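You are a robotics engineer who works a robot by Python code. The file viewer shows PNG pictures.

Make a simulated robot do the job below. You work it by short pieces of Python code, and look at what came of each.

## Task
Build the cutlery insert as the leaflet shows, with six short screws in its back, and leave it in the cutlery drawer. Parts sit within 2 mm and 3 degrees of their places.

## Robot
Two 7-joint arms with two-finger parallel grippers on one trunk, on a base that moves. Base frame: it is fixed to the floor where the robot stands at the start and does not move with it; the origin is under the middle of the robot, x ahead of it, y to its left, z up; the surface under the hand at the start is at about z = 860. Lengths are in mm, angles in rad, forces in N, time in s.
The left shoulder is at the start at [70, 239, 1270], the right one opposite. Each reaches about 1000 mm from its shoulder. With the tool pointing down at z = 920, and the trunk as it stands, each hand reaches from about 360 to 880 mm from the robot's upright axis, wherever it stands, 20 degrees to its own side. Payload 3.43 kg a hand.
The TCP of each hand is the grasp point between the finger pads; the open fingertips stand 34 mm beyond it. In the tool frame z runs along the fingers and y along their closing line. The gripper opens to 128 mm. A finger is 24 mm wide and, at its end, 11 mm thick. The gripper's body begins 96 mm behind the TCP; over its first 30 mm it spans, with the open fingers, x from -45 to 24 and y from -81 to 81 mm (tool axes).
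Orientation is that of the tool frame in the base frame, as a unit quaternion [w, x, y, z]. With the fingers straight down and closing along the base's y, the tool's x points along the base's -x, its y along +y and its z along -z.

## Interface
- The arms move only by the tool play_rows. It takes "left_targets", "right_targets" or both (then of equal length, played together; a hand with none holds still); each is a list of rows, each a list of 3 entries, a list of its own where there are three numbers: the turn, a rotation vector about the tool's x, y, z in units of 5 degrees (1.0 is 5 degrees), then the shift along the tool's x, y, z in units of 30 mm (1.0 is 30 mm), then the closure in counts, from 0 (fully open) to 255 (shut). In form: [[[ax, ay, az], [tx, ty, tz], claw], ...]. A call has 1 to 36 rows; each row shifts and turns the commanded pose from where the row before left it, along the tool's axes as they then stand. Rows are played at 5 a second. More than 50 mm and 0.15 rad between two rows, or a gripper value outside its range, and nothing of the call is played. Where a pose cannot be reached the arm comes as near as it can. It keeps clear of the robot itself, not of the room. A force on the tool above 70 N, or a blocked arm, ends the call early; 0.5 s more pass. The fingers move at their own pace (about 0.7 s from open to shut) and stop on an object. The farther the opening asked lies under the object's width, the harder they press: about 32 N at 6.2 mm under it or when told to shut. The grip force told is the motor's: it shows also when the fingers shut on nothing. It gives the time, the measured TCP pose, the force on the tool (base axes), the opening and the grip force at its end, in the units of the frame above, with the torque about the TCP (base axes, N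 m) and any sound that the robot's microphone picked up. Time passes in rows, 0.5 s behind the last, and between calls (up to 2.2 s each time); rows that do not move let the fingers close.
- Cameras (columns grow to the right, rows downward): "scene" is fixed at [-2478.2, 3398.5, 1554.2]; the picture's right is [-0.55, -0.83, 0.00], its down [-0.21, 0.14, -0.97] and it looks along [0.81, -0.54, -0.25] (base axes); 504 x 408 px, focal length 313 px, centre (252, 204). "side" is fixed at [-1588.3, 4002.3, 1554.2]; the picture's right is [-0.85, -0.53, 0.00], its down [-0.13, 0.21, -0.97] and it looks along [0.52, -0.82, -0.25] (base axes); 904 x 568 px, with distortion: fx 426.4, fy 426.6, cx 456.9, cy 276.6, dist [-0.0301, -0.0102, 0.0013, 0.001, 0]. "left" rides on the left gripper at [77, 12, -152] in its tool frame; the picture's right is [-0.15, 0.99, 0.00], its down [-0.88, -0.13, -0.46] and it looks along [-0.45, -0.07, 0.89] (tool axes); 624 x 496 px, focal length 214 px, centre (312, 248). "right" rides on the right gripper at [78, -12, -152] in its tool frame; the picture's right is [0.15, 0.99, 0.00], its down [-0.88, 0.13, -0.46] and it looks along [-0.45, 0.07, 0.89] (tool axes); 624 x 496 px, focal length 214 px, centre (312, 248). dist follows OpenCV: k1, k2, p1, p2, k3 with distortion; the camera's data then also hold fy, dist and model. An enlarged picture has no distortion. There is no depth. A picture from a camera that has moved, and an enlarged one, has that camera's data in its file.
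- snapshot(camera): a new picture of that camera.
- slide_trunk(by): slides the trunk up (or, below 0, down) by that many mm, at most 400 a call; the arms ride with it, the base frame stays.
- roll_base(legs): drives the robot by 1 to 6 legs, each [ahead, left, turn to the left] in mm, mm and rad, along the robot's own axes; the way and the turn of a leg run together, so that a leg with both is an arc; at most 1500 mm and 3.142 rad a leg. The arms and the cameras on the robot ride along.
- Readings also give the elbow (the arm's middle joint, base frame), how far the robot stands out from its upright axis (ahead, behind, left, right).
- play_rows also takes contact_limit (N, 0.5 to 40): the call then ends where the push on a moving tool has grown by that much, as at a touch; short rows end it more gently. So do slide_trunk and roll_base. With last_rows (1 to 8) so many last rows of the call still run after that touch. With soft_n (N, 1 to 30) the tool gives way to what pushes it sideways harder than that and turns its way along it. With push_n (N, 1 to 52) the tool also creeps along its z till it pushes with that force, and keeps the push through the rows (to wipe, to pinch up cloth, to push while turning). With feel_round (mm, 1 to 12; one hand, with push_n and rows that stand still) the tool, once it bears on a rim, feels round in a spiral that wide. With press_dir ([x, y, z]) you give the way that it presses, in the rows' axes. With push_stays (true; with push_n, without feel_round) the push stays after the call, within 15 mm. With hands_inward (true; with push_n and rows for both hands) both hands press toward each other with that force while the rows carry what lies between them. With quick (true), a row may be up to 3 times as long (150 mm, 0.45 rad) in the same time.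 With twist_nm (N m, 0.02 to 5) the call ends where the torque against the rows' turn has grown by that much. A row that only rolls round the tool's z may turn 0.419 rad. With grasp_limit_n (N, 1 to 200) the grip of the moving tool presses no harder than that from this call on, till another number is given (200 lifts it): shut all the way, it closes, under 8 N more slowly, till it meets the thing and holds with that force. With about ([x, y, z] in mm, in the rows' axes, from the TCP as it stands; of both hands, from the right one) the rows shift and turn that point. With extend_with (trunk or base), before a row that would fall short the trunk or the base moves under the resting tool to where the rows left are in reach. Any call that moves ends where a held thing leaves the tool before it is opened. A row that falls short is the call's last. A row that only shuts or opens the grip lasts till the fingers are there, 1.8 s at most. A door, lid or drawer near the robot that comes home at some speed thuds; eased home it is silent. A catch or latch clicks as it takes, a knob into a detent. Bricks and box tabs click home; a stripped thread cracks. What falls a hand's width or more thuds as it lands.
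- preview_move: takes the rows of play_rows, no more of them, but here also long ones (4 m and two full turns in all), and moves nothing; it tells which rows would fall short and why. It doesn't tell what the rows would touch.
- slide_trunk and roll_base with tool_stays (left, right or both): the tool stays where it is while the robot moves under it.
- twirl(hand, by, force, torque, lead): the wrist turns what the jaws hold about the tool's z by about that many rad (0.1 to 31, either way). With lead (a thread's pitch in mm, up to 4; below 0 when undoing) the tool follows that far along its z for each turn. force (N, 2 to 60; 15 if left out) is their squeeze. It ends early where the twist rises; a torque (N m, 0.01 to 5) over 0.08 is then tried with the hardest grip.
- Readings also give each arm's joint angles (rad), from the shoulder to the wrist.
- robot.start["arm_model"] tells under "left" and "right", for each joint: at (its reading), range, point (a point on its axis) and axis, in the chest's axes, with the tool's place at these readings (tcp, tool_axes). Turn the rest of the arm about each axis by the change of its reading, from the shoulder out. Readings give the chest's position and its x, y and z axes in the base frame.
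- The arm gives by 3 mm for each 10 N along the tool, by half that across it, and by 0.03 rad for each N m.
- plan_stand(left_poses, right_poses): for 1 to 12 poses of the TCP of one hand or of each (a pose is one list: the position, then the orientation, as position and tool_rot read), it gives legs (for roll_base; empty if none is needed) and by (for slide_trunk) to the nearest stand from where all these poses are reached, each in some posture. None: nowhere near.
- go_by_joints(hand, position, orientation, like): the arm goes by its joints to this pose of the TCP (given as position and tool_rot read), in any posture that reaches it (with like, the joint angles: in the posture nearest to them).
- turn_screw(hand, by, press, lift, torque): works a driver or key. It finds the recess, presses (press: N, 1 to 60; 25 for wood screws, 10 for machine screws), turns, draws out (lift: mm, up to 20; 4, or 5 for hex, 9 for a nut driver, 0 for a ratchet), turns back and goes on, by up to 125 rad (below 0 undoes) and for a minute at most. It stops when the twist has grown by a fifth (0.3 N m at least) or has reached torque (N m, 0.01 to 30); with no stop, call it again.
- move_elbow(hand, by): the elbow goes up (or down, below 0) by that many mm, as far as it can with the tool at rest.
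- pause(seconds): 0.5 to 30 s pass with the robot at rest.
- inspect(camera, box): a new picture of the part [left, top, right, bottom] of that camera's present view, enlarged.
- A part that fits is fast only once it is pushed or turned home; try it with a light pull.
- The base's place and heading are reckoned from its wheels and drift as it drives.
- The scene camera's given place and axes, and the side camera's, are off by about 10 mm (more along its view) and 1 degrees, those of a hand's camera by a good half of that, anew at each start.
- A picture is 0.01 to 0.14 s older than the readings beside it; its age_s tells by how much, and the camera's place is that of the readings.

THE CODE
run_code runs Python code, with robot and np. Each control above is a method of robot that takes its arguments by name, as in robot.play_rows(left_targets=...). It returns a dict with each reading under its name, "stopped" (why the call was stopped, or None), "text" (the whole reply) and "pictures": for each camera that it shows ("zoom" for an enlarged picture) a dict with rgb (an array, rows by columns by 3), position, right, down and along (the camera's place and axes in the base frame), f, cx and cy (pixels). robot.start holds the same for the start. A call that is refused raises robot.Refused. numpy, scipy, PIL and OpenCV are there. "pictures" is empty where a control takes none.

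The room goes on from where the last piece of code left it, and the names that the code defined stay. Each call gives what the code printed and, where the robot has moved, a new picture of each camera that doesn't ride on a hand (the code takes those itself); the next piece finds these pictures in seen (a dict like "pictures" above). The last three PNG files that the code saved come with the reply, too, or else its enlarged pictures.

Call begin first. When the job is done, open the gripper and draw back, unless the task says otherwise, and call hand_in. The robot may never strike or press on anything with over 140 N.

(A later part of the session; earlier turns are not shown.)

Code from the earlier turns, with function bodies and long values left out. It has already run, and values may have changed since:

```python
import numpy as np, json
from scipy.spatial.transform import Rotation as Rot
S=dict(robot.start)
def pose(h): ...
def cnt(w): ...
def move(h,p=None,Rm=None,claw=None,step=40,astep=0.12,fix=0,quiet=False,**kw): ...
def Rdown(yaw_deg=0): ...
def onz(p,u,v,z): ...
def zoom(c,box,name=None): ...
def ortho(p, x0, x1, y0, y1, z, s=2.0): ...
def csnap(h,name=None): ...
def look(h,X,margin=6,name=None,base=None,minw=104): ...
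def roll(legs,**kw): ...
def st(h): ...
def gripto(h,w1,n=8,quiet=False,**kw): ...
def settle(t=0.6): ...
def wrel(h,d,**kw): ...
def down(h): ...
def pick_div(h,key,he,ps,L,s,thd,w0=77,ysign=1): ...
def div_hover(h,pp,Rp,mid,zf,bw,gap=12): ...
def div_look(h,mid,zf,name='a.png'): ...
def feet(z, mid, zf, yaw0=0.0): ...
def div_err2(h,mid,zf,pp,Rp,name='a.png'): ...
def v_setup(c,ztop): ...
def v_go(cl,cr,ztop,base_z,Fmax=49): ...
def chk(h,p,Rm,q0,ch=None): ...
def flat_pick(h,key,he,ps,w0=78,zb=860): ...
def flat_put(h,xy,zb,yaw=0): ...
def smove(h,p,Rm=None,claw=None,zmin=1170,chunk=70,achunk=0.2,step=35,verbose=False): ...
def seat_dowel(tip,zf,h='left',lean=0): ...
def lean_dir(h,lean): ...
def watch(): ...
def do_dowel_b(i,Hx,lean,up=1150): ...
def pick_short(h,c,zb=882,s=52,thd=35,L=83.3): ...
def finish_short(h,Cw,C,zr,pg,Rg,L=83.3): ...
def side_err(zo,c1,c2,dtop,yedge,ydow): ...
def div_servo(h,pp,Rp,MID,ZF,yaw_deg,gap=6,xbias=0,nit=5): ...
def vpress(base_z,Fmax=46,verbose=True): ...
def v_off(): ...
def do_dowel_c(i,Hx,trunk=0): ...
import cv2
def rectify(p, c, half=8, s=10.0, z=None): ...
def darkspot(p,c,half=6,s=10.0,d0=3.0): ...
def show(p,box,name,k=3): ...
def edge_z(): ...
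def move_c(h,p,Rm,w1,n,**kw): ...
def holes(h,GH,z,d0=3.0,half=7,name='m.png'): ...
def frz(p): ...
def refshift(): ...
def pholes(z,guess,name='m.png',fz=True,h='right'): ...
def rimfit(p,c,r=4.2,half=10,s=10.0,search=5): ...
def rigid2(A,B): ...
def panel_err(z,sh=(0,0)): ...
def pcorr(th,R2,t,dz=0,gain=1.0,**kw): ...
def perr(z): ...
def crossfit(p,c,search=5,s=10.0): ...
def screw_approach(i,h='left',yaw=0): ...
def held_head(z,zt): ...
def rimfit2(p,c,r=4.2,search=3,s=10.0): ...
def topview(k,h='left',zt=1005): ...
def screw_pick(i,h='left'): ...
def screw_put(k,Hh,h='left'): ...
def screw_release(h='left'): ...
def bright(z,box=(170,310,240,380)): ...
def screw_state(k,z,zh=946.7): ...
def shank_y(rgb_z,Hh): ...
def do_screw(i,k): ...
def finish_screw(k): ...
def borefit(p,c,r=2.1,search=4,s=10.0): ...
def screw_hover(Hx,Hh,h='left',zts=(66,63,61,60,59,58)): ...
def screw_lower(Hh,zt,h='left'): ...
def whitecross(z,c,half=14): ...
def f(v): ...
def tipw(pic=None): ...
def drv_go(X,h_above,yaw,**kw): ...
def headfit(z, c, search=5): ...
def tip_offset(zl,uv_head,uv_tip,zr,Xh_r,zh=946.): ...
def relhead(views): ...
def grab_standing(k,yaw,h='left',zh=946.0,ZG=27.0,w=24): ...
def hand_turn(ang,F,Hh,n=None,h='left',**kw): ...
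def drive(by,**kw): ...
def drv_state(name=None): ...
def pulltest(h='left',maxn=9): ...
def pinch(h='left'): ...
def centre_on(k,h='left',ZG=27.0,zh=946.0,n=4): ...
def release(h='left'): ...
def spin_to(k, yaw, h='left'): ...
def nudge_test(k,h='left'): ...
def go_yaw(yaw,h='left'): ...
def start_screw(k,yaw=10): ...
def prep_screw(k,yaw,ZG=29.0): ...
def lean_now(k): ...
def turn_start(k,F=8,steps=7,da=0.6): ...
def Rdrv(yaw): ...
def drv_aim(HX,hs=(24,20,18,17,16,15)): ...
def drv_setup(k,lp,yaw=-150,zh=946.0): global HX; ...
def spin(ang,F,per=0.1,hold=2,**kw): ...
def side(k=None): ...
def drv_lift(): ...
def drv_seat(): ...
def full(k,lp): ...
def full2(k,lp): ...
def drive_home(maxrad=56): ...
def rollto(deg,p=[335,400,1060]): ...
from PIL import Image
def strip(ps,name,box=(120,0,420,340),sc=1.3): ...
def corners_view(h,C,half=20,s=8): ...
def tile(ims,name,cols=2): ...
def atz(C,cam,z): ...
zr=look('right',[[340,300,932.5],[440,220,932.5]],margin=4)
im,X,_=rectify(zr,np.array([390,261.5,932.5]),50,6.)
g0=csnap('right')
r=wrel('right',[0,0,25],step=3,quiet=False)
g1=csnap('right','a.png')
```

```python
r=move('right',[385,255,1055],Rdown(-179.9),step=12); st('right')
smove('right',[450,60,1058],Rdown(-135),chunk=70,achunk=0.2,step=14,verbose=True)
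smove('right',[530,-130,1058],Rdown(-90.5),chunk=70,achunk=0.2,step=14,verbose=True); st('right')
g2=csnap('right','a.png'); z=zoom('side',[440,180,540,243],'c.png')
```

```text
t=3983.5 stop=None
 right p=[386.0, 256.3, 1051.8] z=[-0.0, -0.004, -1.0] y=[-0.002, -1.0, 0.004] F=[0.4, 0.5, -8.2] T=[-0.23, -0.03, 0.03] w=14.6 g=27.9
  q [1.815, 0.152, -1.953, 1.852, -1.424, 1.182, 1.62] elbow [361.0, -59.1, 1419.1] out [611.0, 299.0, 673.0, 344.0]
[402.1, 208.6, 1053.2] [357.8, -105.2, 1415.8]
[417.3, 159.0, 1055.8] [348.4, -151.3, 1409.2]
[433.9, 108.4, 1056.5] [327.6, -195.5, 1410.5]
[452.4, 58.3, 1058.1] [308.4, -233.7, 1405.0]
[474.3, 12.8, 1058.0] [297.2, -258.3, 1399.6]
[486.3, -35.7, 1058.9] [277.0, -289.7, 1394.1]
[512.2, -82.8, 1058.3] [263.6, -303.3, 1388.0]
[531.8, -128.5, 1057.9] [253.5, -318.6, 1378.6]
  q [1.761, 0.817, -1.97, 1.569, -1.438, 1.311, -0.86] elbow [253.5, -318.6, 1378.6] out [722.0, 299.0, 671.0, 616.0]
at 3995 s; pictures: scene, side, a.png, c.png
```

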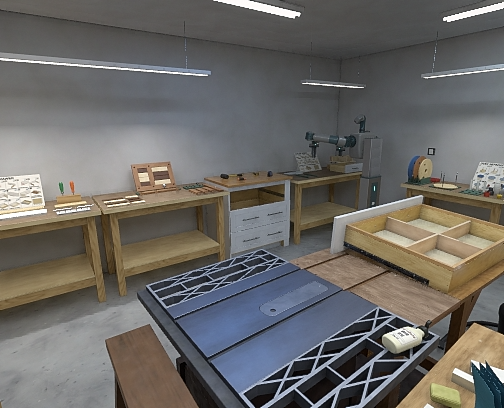

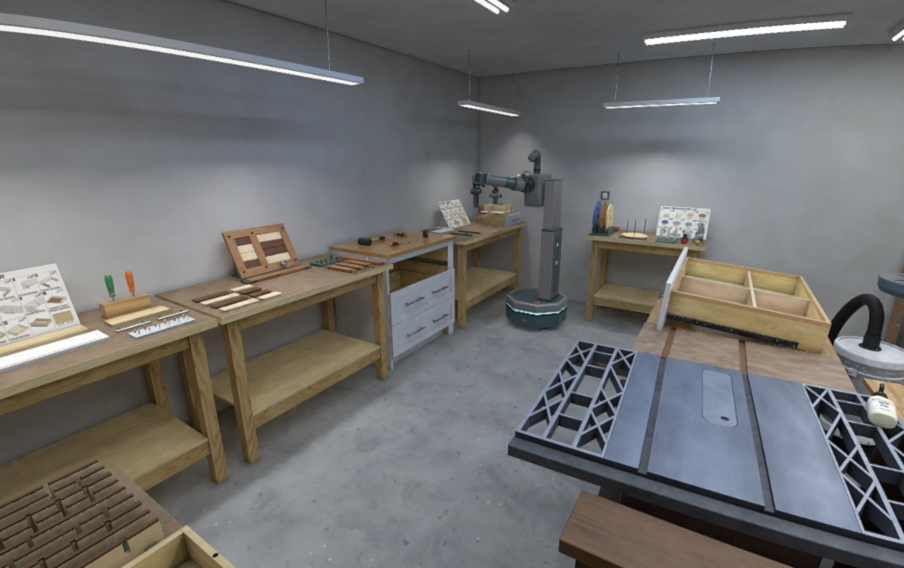

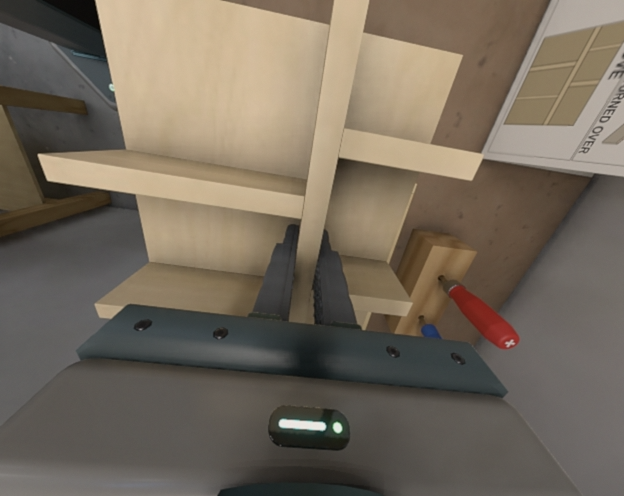

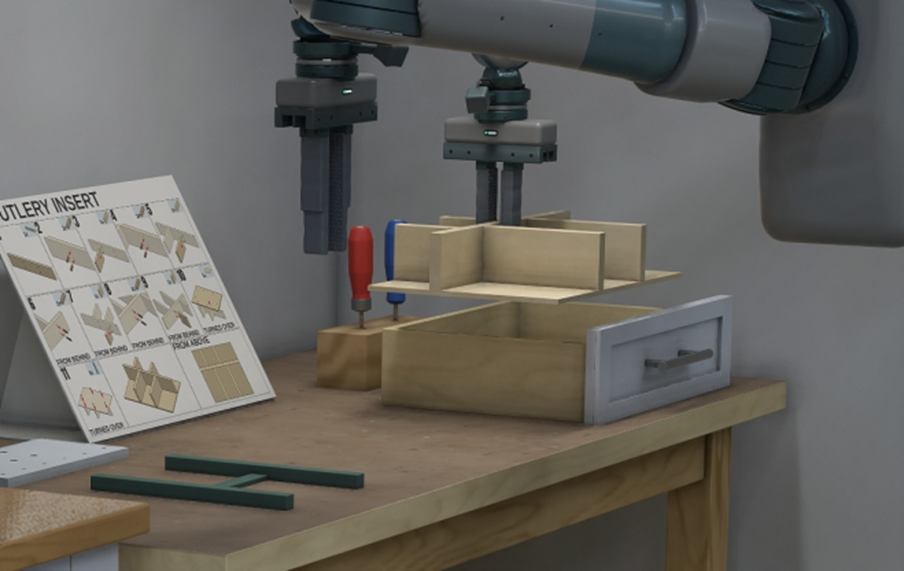

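```python
RT=Rdown(-90.55)
r=move('right',[552,-241,1050],RT,step=12); st('right')
r=move('right',[552,-241,1009],RT,step=4,contact_limit=3); print(r['stopped']); st('right')
settle(0.8); print(S['right_mean force'],pose('right'))
g2=csnap('right','a.png'); z=zoom('side',[465,190,535,234],'c.png')
```

```text
t=3997.9 stop=None
 right p=[552.3, -241.5, 1048.2] z=[-0.001, 0.001, -1.0] y=[1.0, -0.008, -0.001] F=[-0.1, 0.2, -9.2] T=[0.05, -0.24, -0.02] w=14.6 g=27.0
  q [1.738, 0.895, -1.983, 1.344, -1.401, 1.319, -1.162] elbow [235.0, -338.1, 1366.0] out [744.0, 299.0, 671.0, 635.0]
t=4000.4 stop=None
 right p=[551.4, -242.7, 1010.2] z=[0.0, 0.003, -1.0] y=[1.0, -0.006, -0.0] F=[0.3, -1.0, -8.2] T=[0.07, -0.24, 0.01] w=14.6 g=27.7
None
  q [1.674, 0.888, -1.983, 1.326, -1.422, 1.262, -1.166] elbow [235.3, -337.1, 1347.3] out [744.0, 299.0, 671.0, 633.0]
[-0.2, 0.1, -8.25] (array([ 551.2, -242.4, 1009.9]), array([[ 0.01,  1.  , -0.  ],
       [ 1.  , -0.01,  0.  ],
       [ 0.  , -0.  , -1.  ]]))
at 4001 s; pictures: scene, side, a.png, c.png
```

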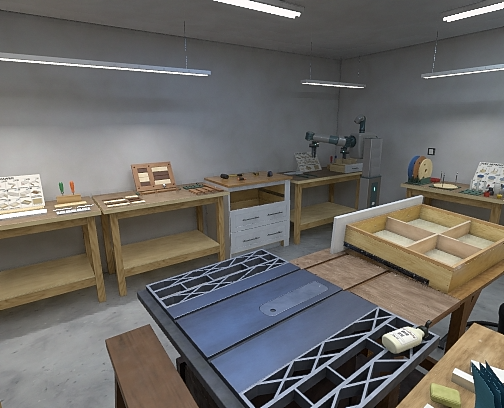

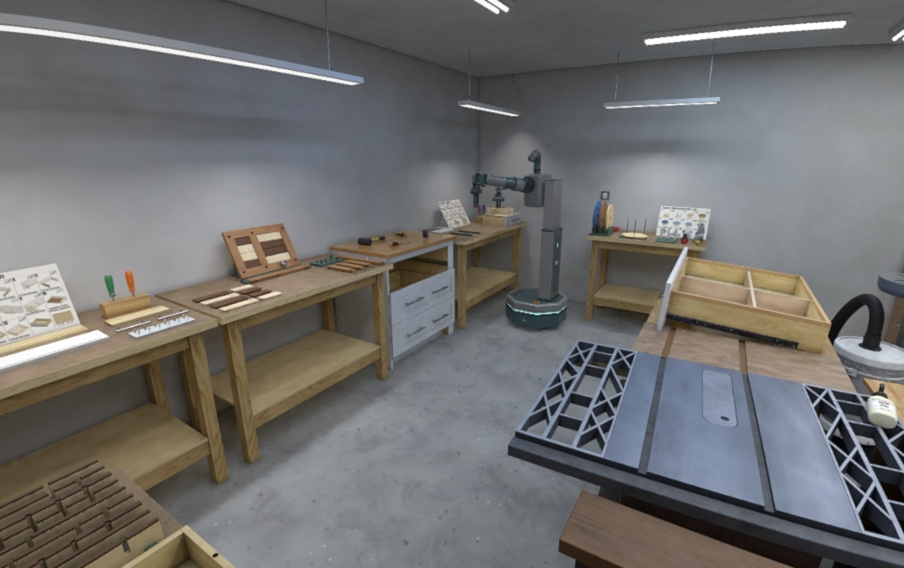

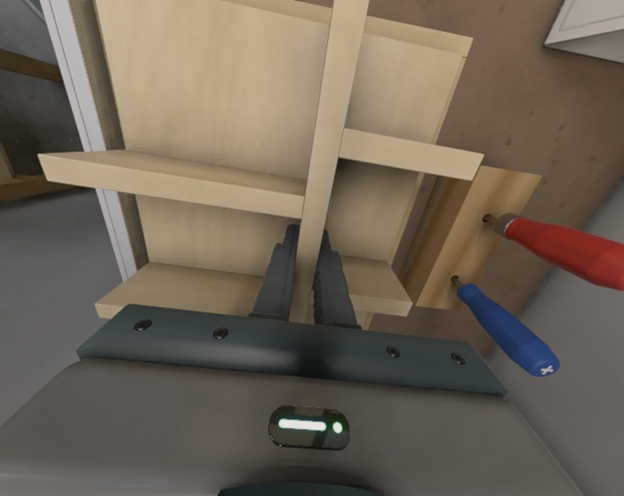

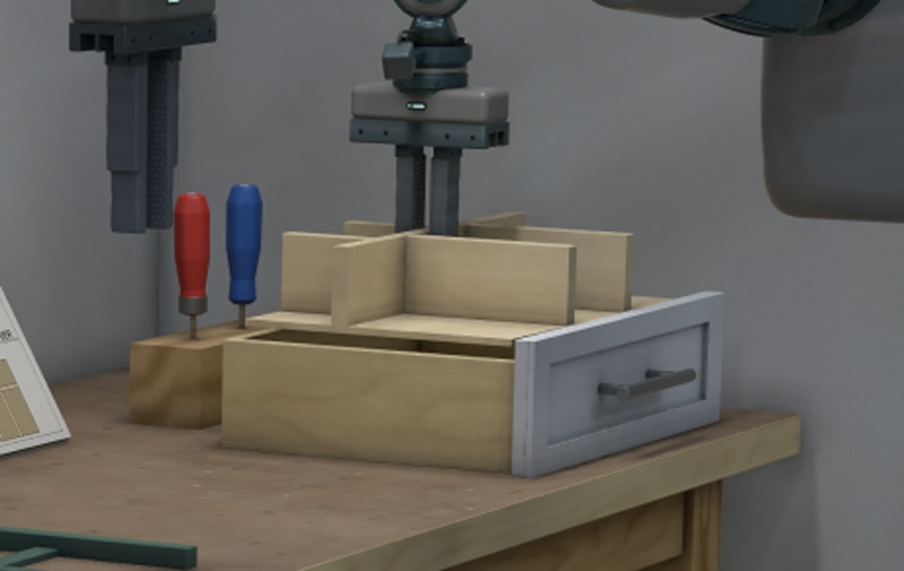

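```python
pT,RTm=pose('right')
ZR=949.
zp=pT[2]-42.7
def views(pts,z,half=20,s=8.):
    b=csnap('right'); out=[]
    for c in pts:
        c=np.array([c[0],c[1],z]); zr=look('right',[c],margin=10,base=b); out.append(zr)
    return out
pts=[(650,-80),(650,-235),(380,-130),(380,-265)]
V=views(pts,ZR)
imsR=[rectify(v,np.array([c[0],c[1],ZR]),20,8.)[0] for v,c in zip(V,pts)]
tile(imsR,'a.png')
print(zp, V[0]['position'])
```

```text
967.1999999999999 [ 540.64 -158.09 1169.48]
at 4001 s; pictures: a.png
```

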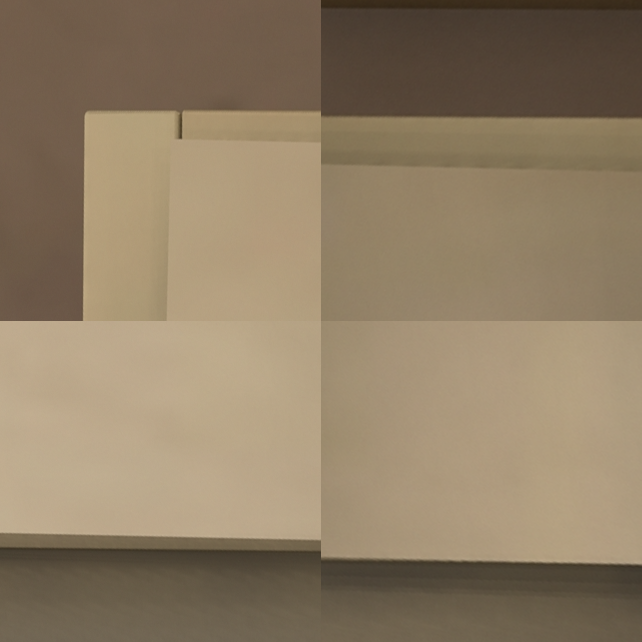

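```python
Rz=lambda d: Rot.from_rotvec([0,0,np.radians(d)]).as_matrix()
yaw0=np.degrees(np.arctan2(RTm[1,1],RTm[0,1])); print(yaw0)
RT=Rdown(-90+yaw0+1.04)
r=move('right',[pT[0]+1.2,pT[1]+0.7,1004],RT,step=2,contact_limit=3); print(r['stopped'])
settle(0.8); print(S['right_mean force']); pT,RTm=pose('right'); print(pT,np.degrees(np.arctan2(RTm[1,1],RTm[0,1])))
def meas():
    V=views(pts,ZR)
    tile([rectify(v,np.array([c[0],c[1],ZR]),20,8.)[0] for v,c in zip(V,pts)],'a.png')
    print('zp',pose('right')[0][2]-42.7,'cam',V[0]['position']); return V
V=meas()
```

```text
-0.4861840108411585
t=4002.4 stop=None
 right p=[551.8, -241.2, 1005.0] z=[0.003, -0.003, -1.0] y=[1.0, 0.008, 0.003] F=[-0.2, 0.0, -8.5] T=[0.05, -0.25, 0.03] w=14.6 g=26.7
None
[0.09, 0.27, -8.34]
[ 551.8 -240.9 1004.7] 0.4051444042899933
zp 962.0 cam [ 541.1  -158.54 1163.46]
at 4003 s; pictures: scene, side, a.png
```

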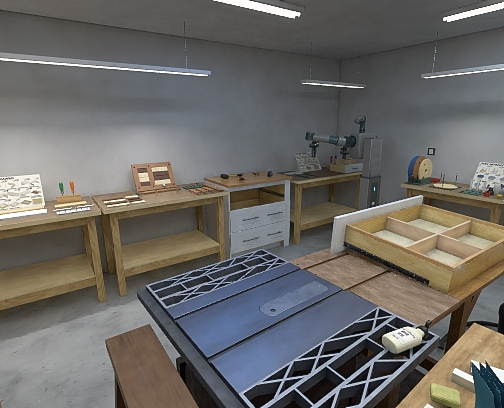

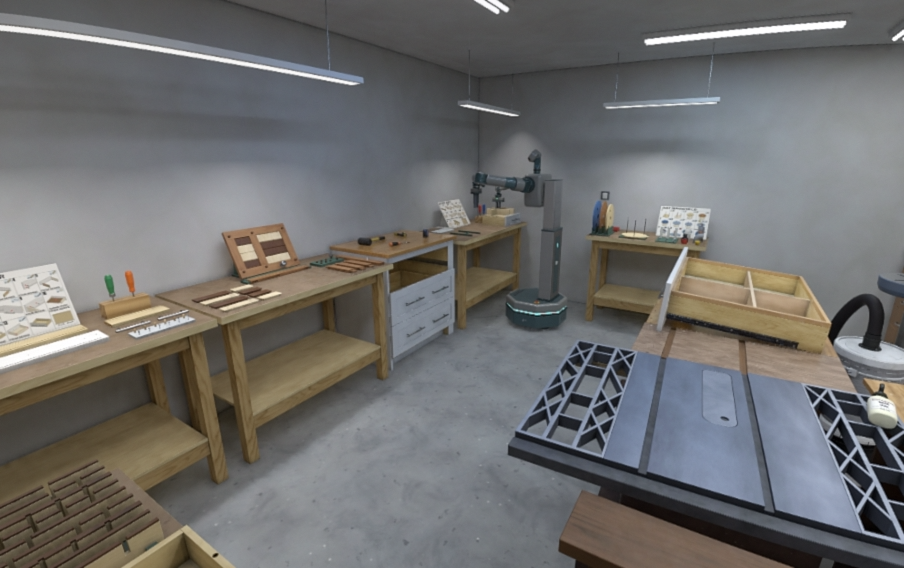

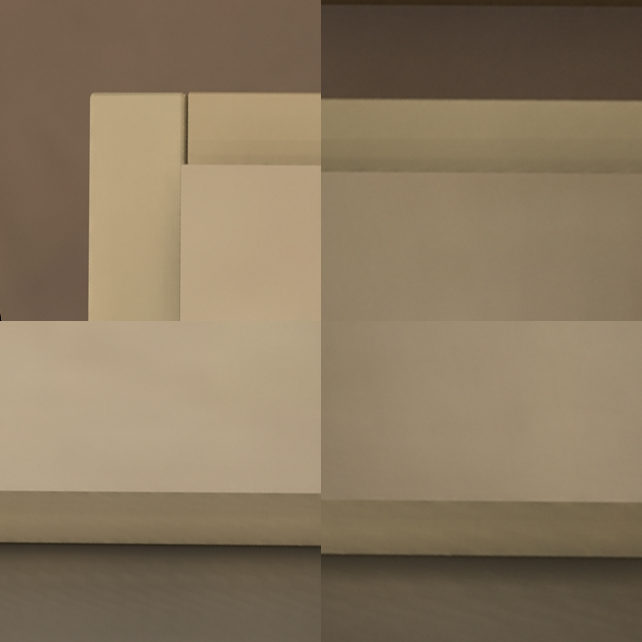

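```python
r=wrel('right',[0,0,-15],step=1.5,contact_limit=2.5,quiet=False); print(r['stopped'])
settle(0.8); print(S['right_mean force']); pT,RTm=pose('right'); print(pT,np.degrees(np.arctan2(RTm[1,1],RTm[0,1])))
V=meas()
```

```text
t=4005.8 stop=None
 right p=[551.9, -242.5, 989.9] z=[0.003, -0.003, -1.0] y=[1.0, 0.007, 0.003] F=[-0.1, 0.3, -7.8] T=[0.03, -0.22, -0.04] w=14.6 g=27.2
None
[-0.18, 0.01, -8.27]
[ 553.3 -243.1  988.4] 0.4864705607954531
zp 945.6999999999999 cam [ 539.81 -156.73 1149.25]
at 4007 s; pictures: scene, side, a.png
```

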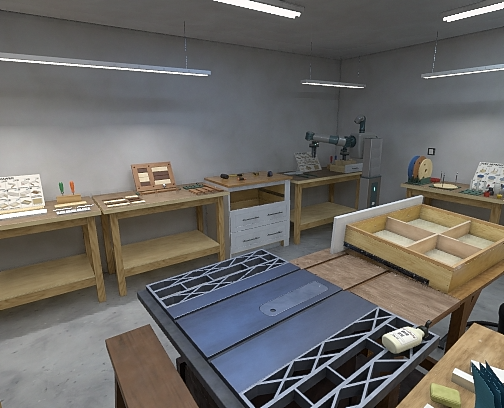

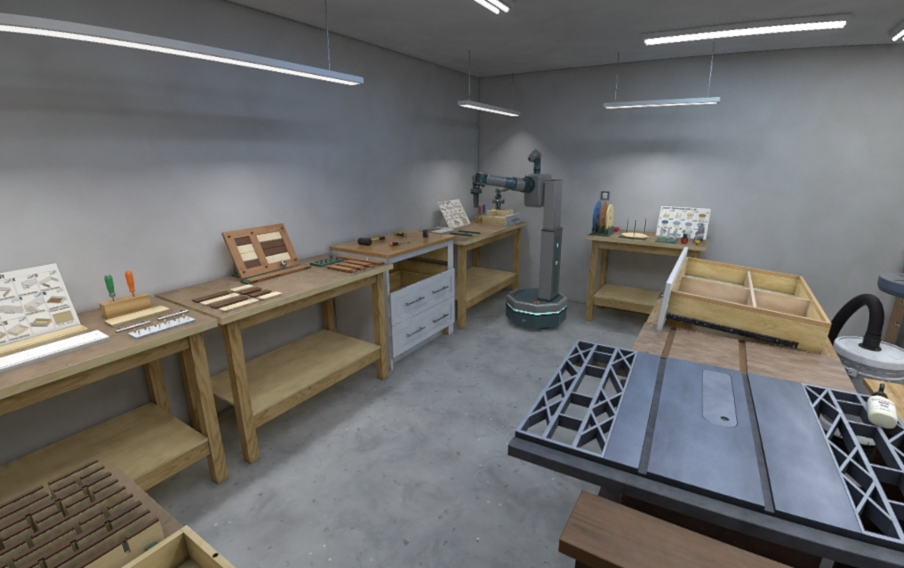

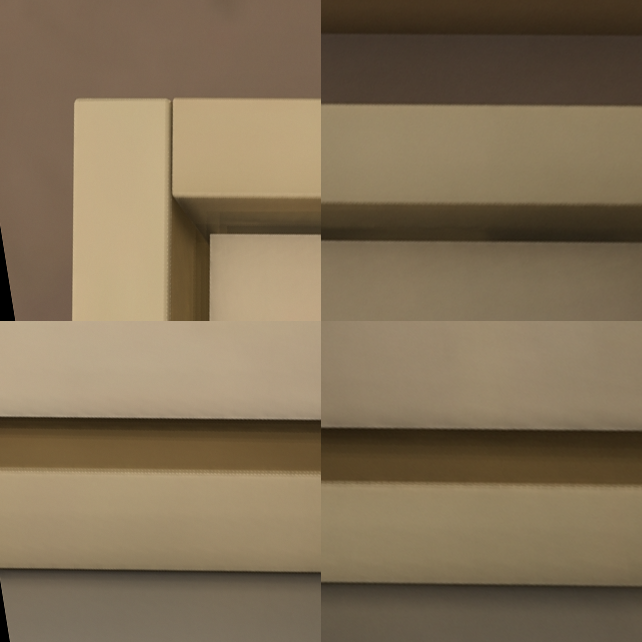

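```python
for k in range(2):
    r=wrel('right',[0,0,-28],step=2.5,contact_limit=2.5,quiet=False)
    if r['stopped']: break
settle(0.8); print(S['right_mean force']); pT,RTm=pose('right'); print(pT,np.degrees(np.arctan2(RTm[1,1],RTm[0,1]))); st('right')
g=csnap('right','a.png')
```

```text
t=4009.5 stop=None
 right p=[554.0, -240.4, 961.9] z=[0.003, -0.003, -1.0] y=[1.0, 0.008, 0.003] F=[1.0, -0.5, -8.4] T=[0.05, -0.22, -0.01] w=14.6 g=28.2
t=4012.3 stop=None
 right p=[552.3, -242.7, 933.4] z=[0.003, -0.003, -1.0] y=[1.0, 0.007, 0.003] F=[0.1, -0.2, -9.2] T=[0.04, -0.21, -0.05] w=14.6 g=27.1
[0.17, -0.17, -8.23]
[ 552.2 -242.8  933.3] 0.4051444042899933
  q [1.539, 0.85, -1.988, 1.258, -1.454, 1.138, -1.194] elbow [245.1, -322.3, 1309.9] out [744.0, 299.0, 671.0, 622.0]
at 4013 s; pictures: scene, side, a.png
```

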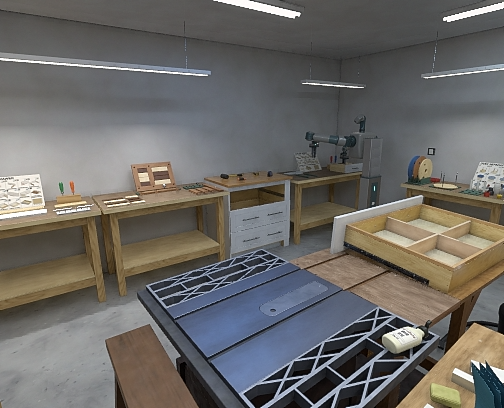

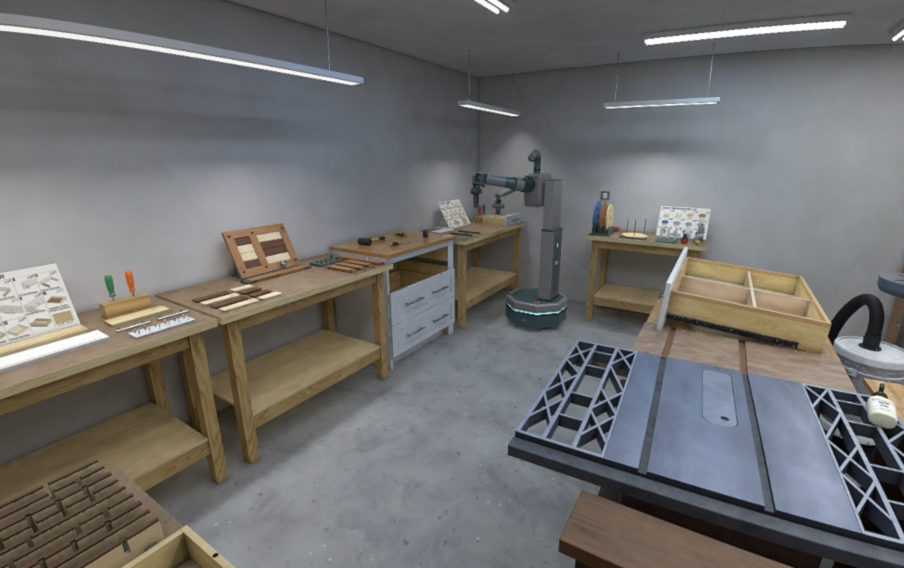

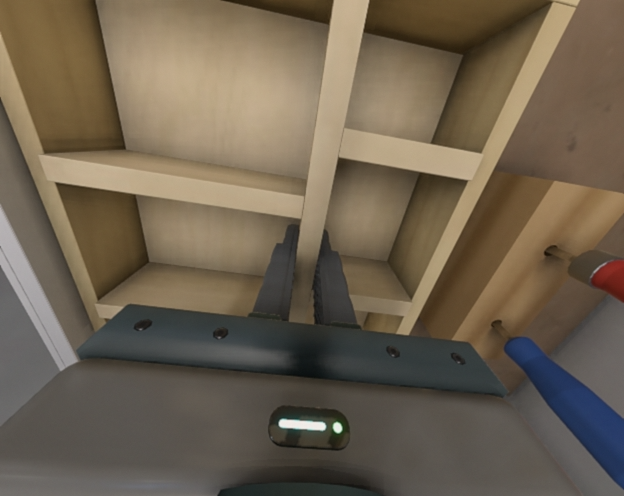

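```python
r=wrel('right',[0,0,-22],step=1.0,contact_limit=4,quiet=False); print(r['stopped'])
settle(0.8); print(S['right_mean force']); pT,RTm=pose('right'); print(pT,np.degrees(np.arctan2(RTm[1,1],RTm[0,1])))
g=csnap('right','a.png')
```

```text
t=4016.9 stop=stopped in row 17 (right hand): the force on the tool changed by as much as was asked; the
 right p=[554.6, -241.3, 921.0] z=[0.001, -0.004, -1.0] y=[1.0, 0.008, 0.001] F=[0.1, -0.4, -6.7] T=[0.15, -0.37, 0.04] w=14.6 g=27.1
stopped in row 17 (right hand): the force on the tool changed by as much as was asked; the commanded pose now lies on the row's line, as far along as the tool got
[-0.3, -0.26, -7.38]
[ 554.5 -241.4  921.1] 0.3243325988368658
at 4018 s; pictures: scene, side, a.png
```

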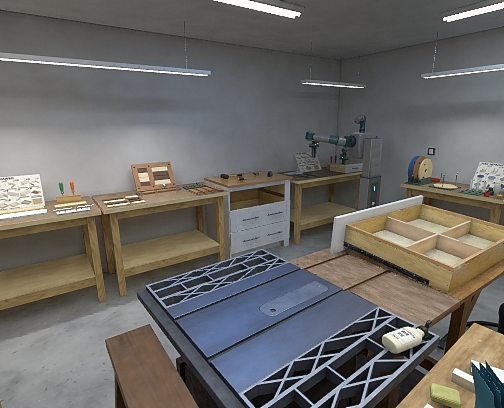

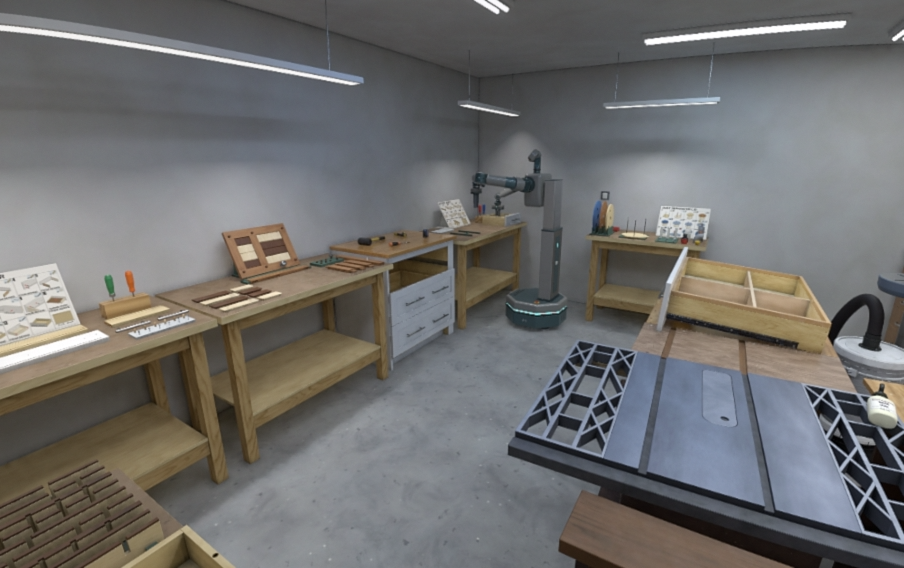

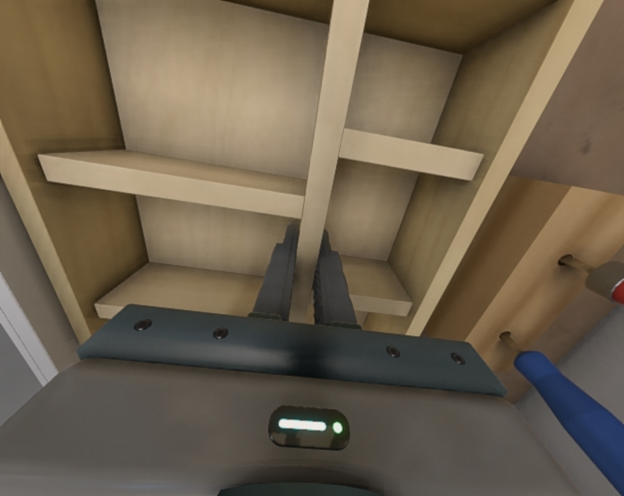

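```python
for k in range(5):
    r=wrel('right',[0,0,-0.8],step=0.4); settle(0.6); F=S['right_mean force']; print(F,pose('right')[0])
    if F[2]>-1.5: break
assert F[2]>-1.5
r=gripto('right',15,4); r=gripto('right',40,8)
settle(0.6); print(S['right_mean force'])
g=csnap('right','a.png')
```

```text
[-0.23, -0.03, -5.31] [ 552.3 -241.6  919.7]
[0.0, -0.05, -4.92] [ 552.3 -241.6  919.8]
[-2.13, -0.75, -2.43] [ 552.3 -241.6  919.8]
[-2.89, -0.8, -0.17] [ 552.3 -241.6  919.8]
t=4025.1 stop=None
 right p=[552.5, -242.0, 919.6] z=[0.003, -0.003, -1.0] y=[1.0, 0.008, 0.003] F=[-0.7, 1.1, -0.2] T=[-0.01, 0.02, 0.04] w=14.8 g=0.8
 extra {'left_mean force': [-0.07, -0.19, -0.15], 'right_mean force': [0.18, 0.28, -1.58]}
t=4027.3 stop=None
 right p=[553.4, -242.6, 919.2] z=[0.006, -0.008, -1.0] y=[1.0, 0.009, 0.006] F=[-0.1, 0.9, -0.9] T=[0.0, 0.03, 0.03] w=40.1 g=0.1
 extra {'left_mean force': [0.08, -0.01, -0.04], 'right_mean force': [-0.06, 0.2, 0.1]}
[-0.08, -0.13, -0.1]
at 4028 s; pictures: scene, side, a.png
```

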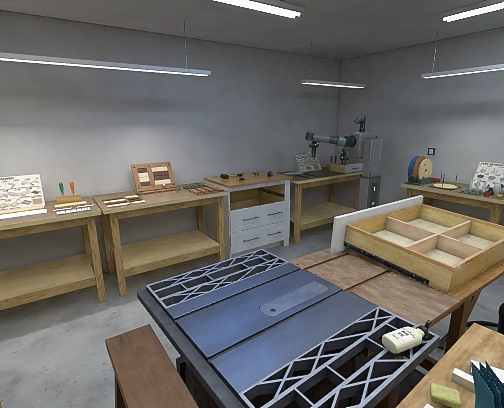

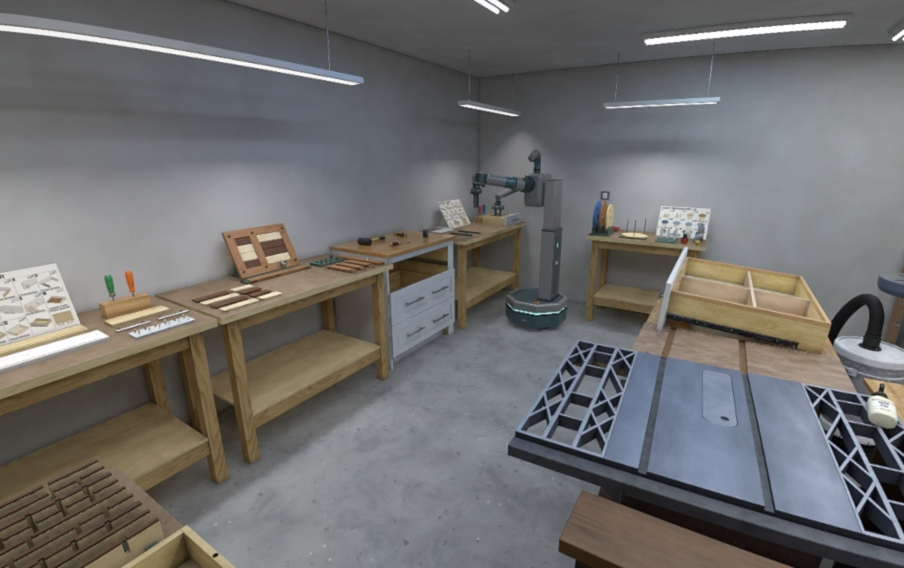

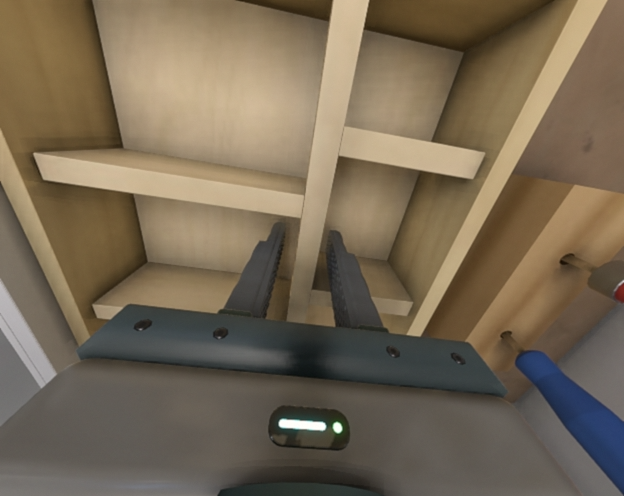

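```python
p=pose('right')[0]
r=move('right',[p[0],p[1]+4,1010],None,step=5,contact_limit=3); print(r['stopped'])
assert not r['stopped']
smove('right',[515,-275,1130],Rdown(-90),claw=cnt(10)); st('right'); settle(0.6)
g=csnap('right','a.png')
zr=look('right',[[350,-60,950],[680,-60,950],[680,-445,950],[350,-445,950]],margin=2)
Image.fromarray(ortho(zr,340,690,-460,-50,944.5,s=2.2)).save('b.png')
```

```text
t=4032.2 stop=None
 right p=[553.1, -237.5, 1008.1] z=[0.006, -0.008, -1.0] y=[1.0, 0.009, 0.006] F=[0.1, -0.5, 0.5] T=[-0.01, 0.0, 0.01] w=40.1 g=0.1
None
  q [1.881, 1.014, -1.946, 1.45, -1.403, 1.48, -1.178] elbow [185.2, -368.3, 1392.0] out [706.0, 299.0, 671.0, 664.0]
at 4035 s; pictures: scene, side, a.png, b.png
```

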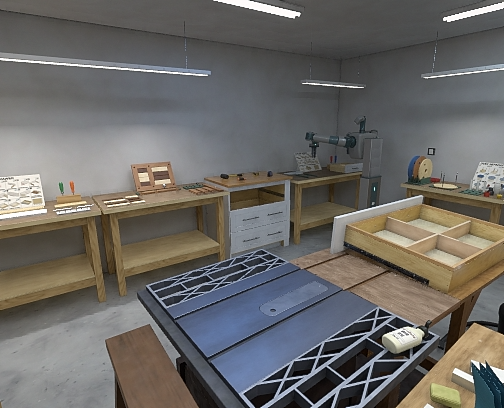

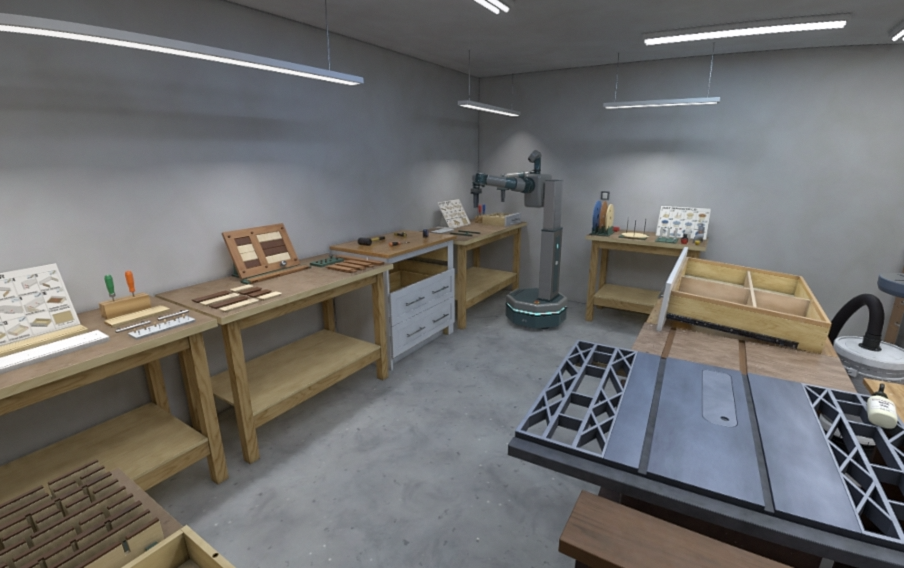

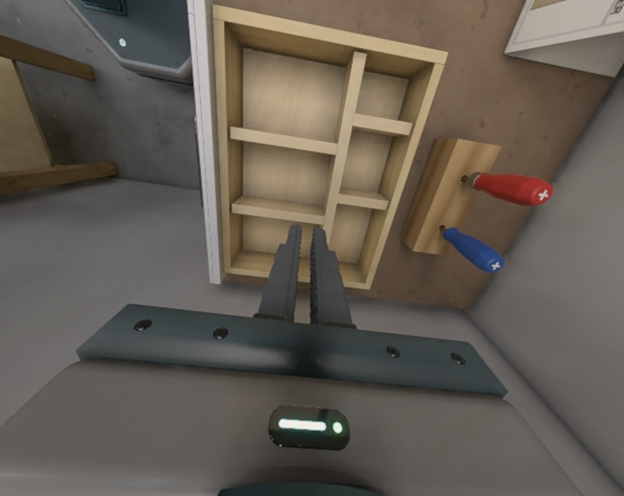

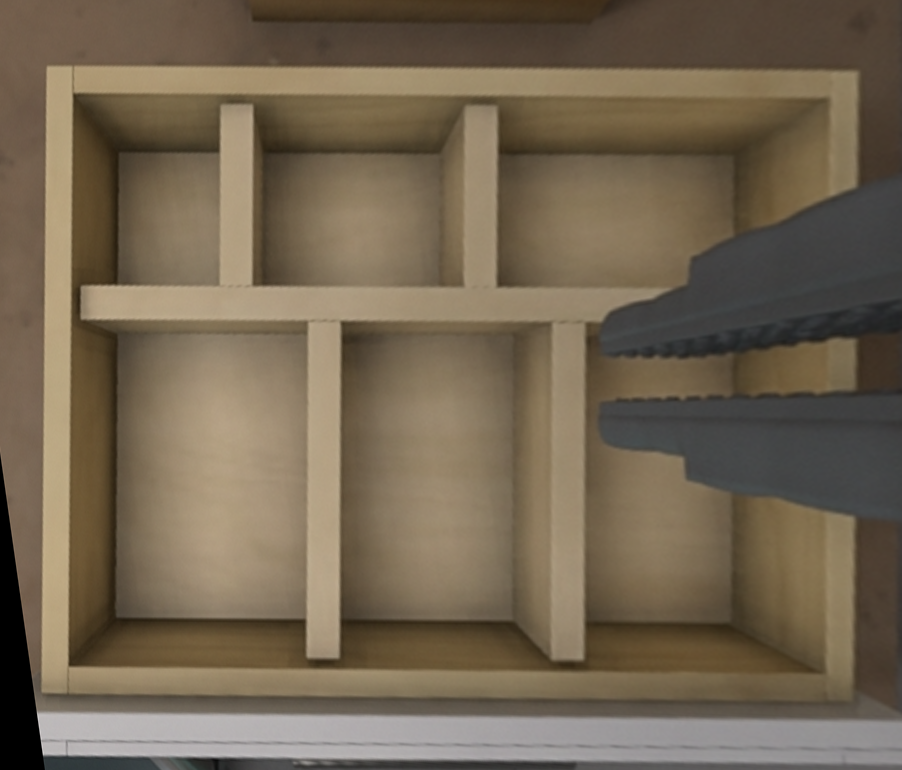

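```python
smove('right',[520,20,1160],Rdown(-90),claw=0); st('right'); settle(0.6)
g=csnap('right','a.png')
# leaflet plane
P0=np.array([772,0,860.]); up=np.array([925-772,0,1140-860.]); up/=np.linalg.norm(up)
def leaf(p,y0,y1,h0,h1,s):
    ys=np.arange(y1,y0,-1/s); hs=np.arange(h1,h0,-1/s)
    X=P0[None,None]+hs[:,None,None]*up[None,None]+ys[None,:,None]*np.array([0,1.,0])[None,None]
    d=X-np.array(p['position']); zc=d@np.array(p['along'])
    u=p['cx']+p['f']*(d@np.array(p['right']))/zc; v=p['cy']+p['f']*(d@np.array(p['down']))/zc
    return cv2.remap(np.ascontiguousarray(p['rgb']),u.astype('f4'),v.astype('f4'),cv2.INTER_CUBIC)
zr=look('right',[P0+[0,-30,0],P0+[0,260,0],P0+up*130+[0,-30,0],P0+up*130+[0,260,0]],margin=4)
Image.fromarray(leaf(zr,-40,270,-10,135,3.)).save('b.png')
pl=csnap('left','c.png')
```

```text
q [1.895, 0.593, -1.876, 1.62, -1.311, 1.438, -0.604] elbow [300.7, -237.7, 1433.0] out [729.0, 299.0, 672.0, 534.0]
at 4041 s; pictures: scene, side, a.png, b.png, c.png
```

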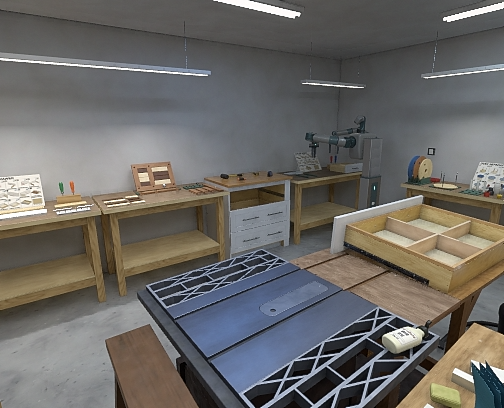

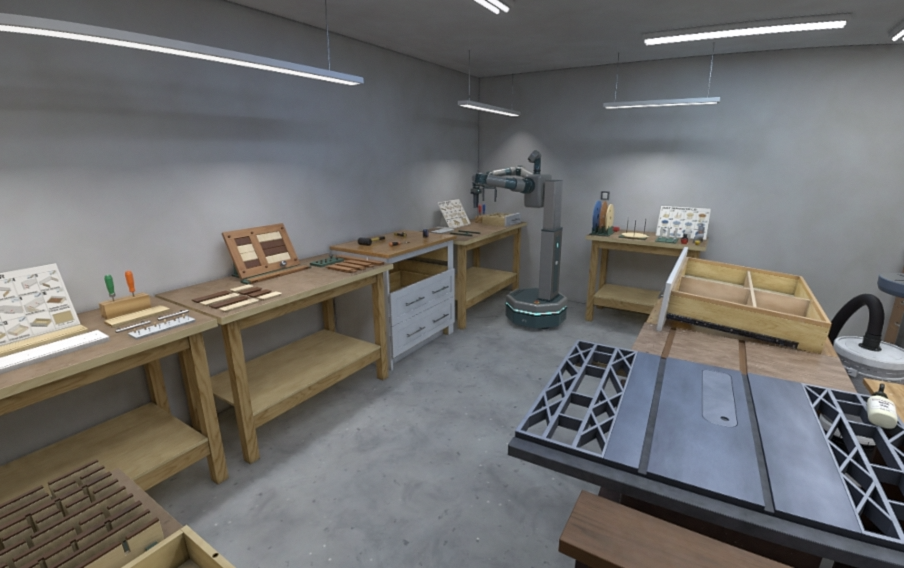

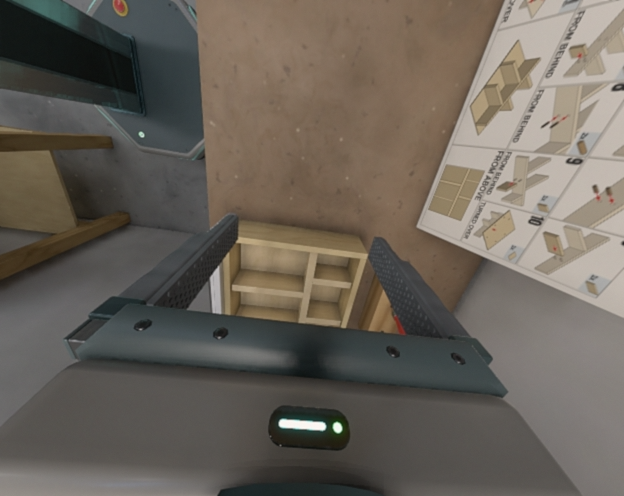

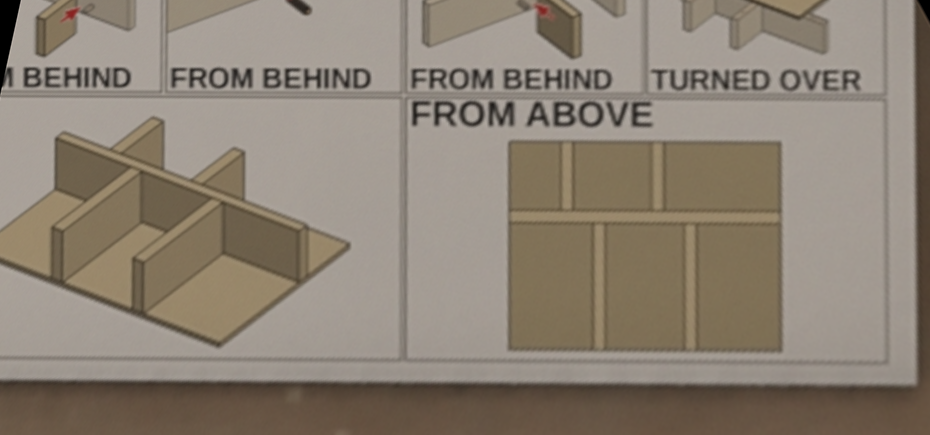

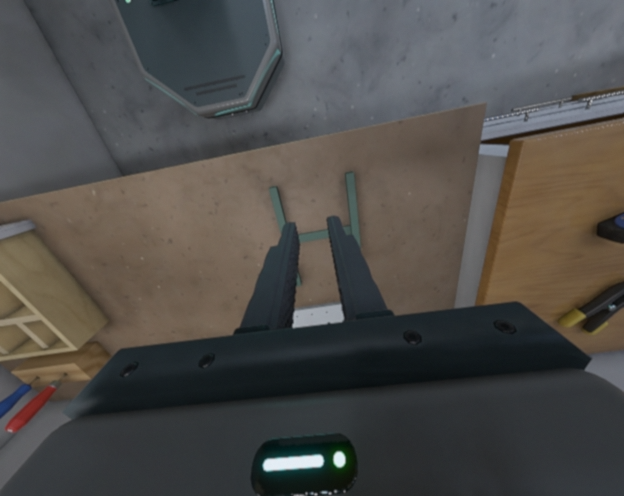

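```python
r=gripto('left',128,5,quiet=True)
smove('right',[430,20,1180],Rdown(-90),claw=0)
r=roll([[-150,0,0]])
settle(1.0)
z=zoom('side',[432,180,542,249],'a.png'); g=csnap('right','b.png')
print(S['left_width'],S['right_width'],S.get('stops so far'))
```

```text
t=4046.9 stop=None
 left p=[238.2, 535.9, 1149.8] z=[-0.002, 0.0, -1.0] y=[0.026, 1.0, -0.0] F=[0.5, -1.7, 0.0] T=[0.03, 0.04, 0.01] w=128.1 g=0.1
 right p=[279.2, 16.7, 1178.8] z=[-0.003, -0.006, -1.0] y=[1.0, -0.0, -0.003] F=[-0.2, 0.0, -1.1] T=[0.02, 0.01, -0.01] w=127.4 g=0.1
[-273.5, 218.3, -0.012] [638.0, 299.0, 672.0, 568.0]
128.1 127.4 2
at 4048 s; pictures: scene, side, a.png, b.png
```

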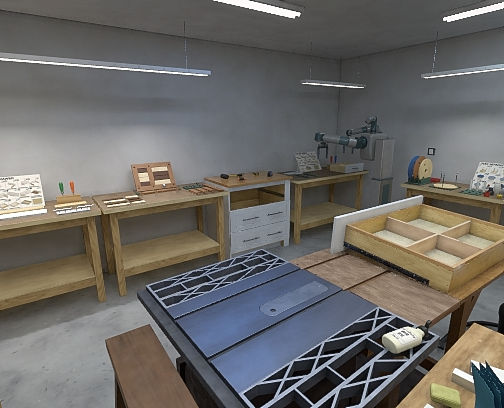

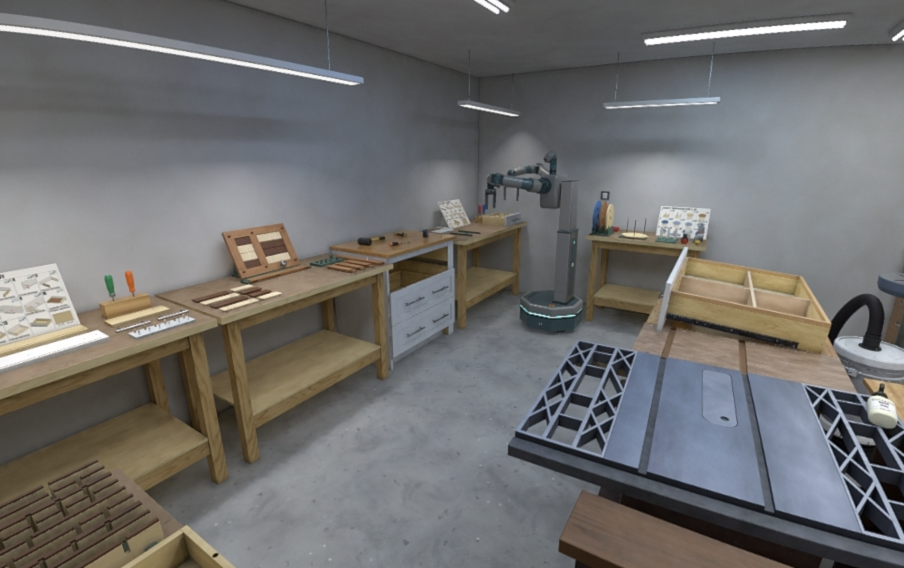

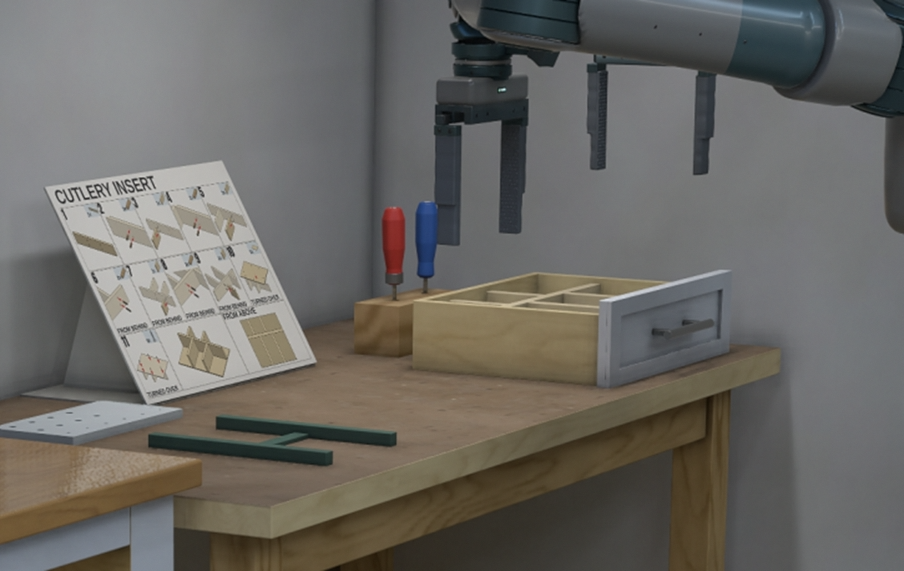

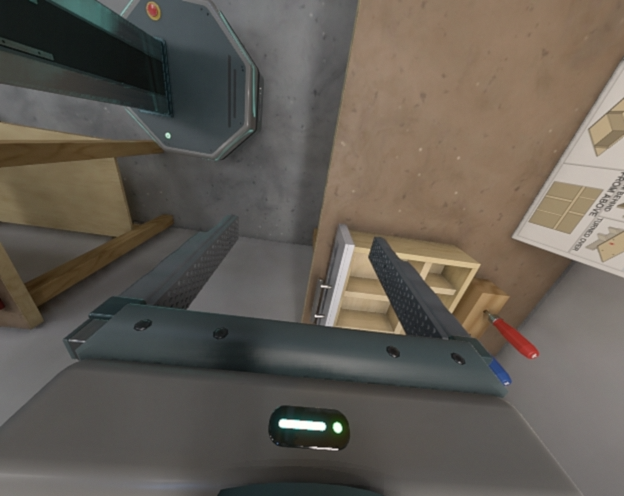

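Request:
hand_in()

```text
Handed in.
```

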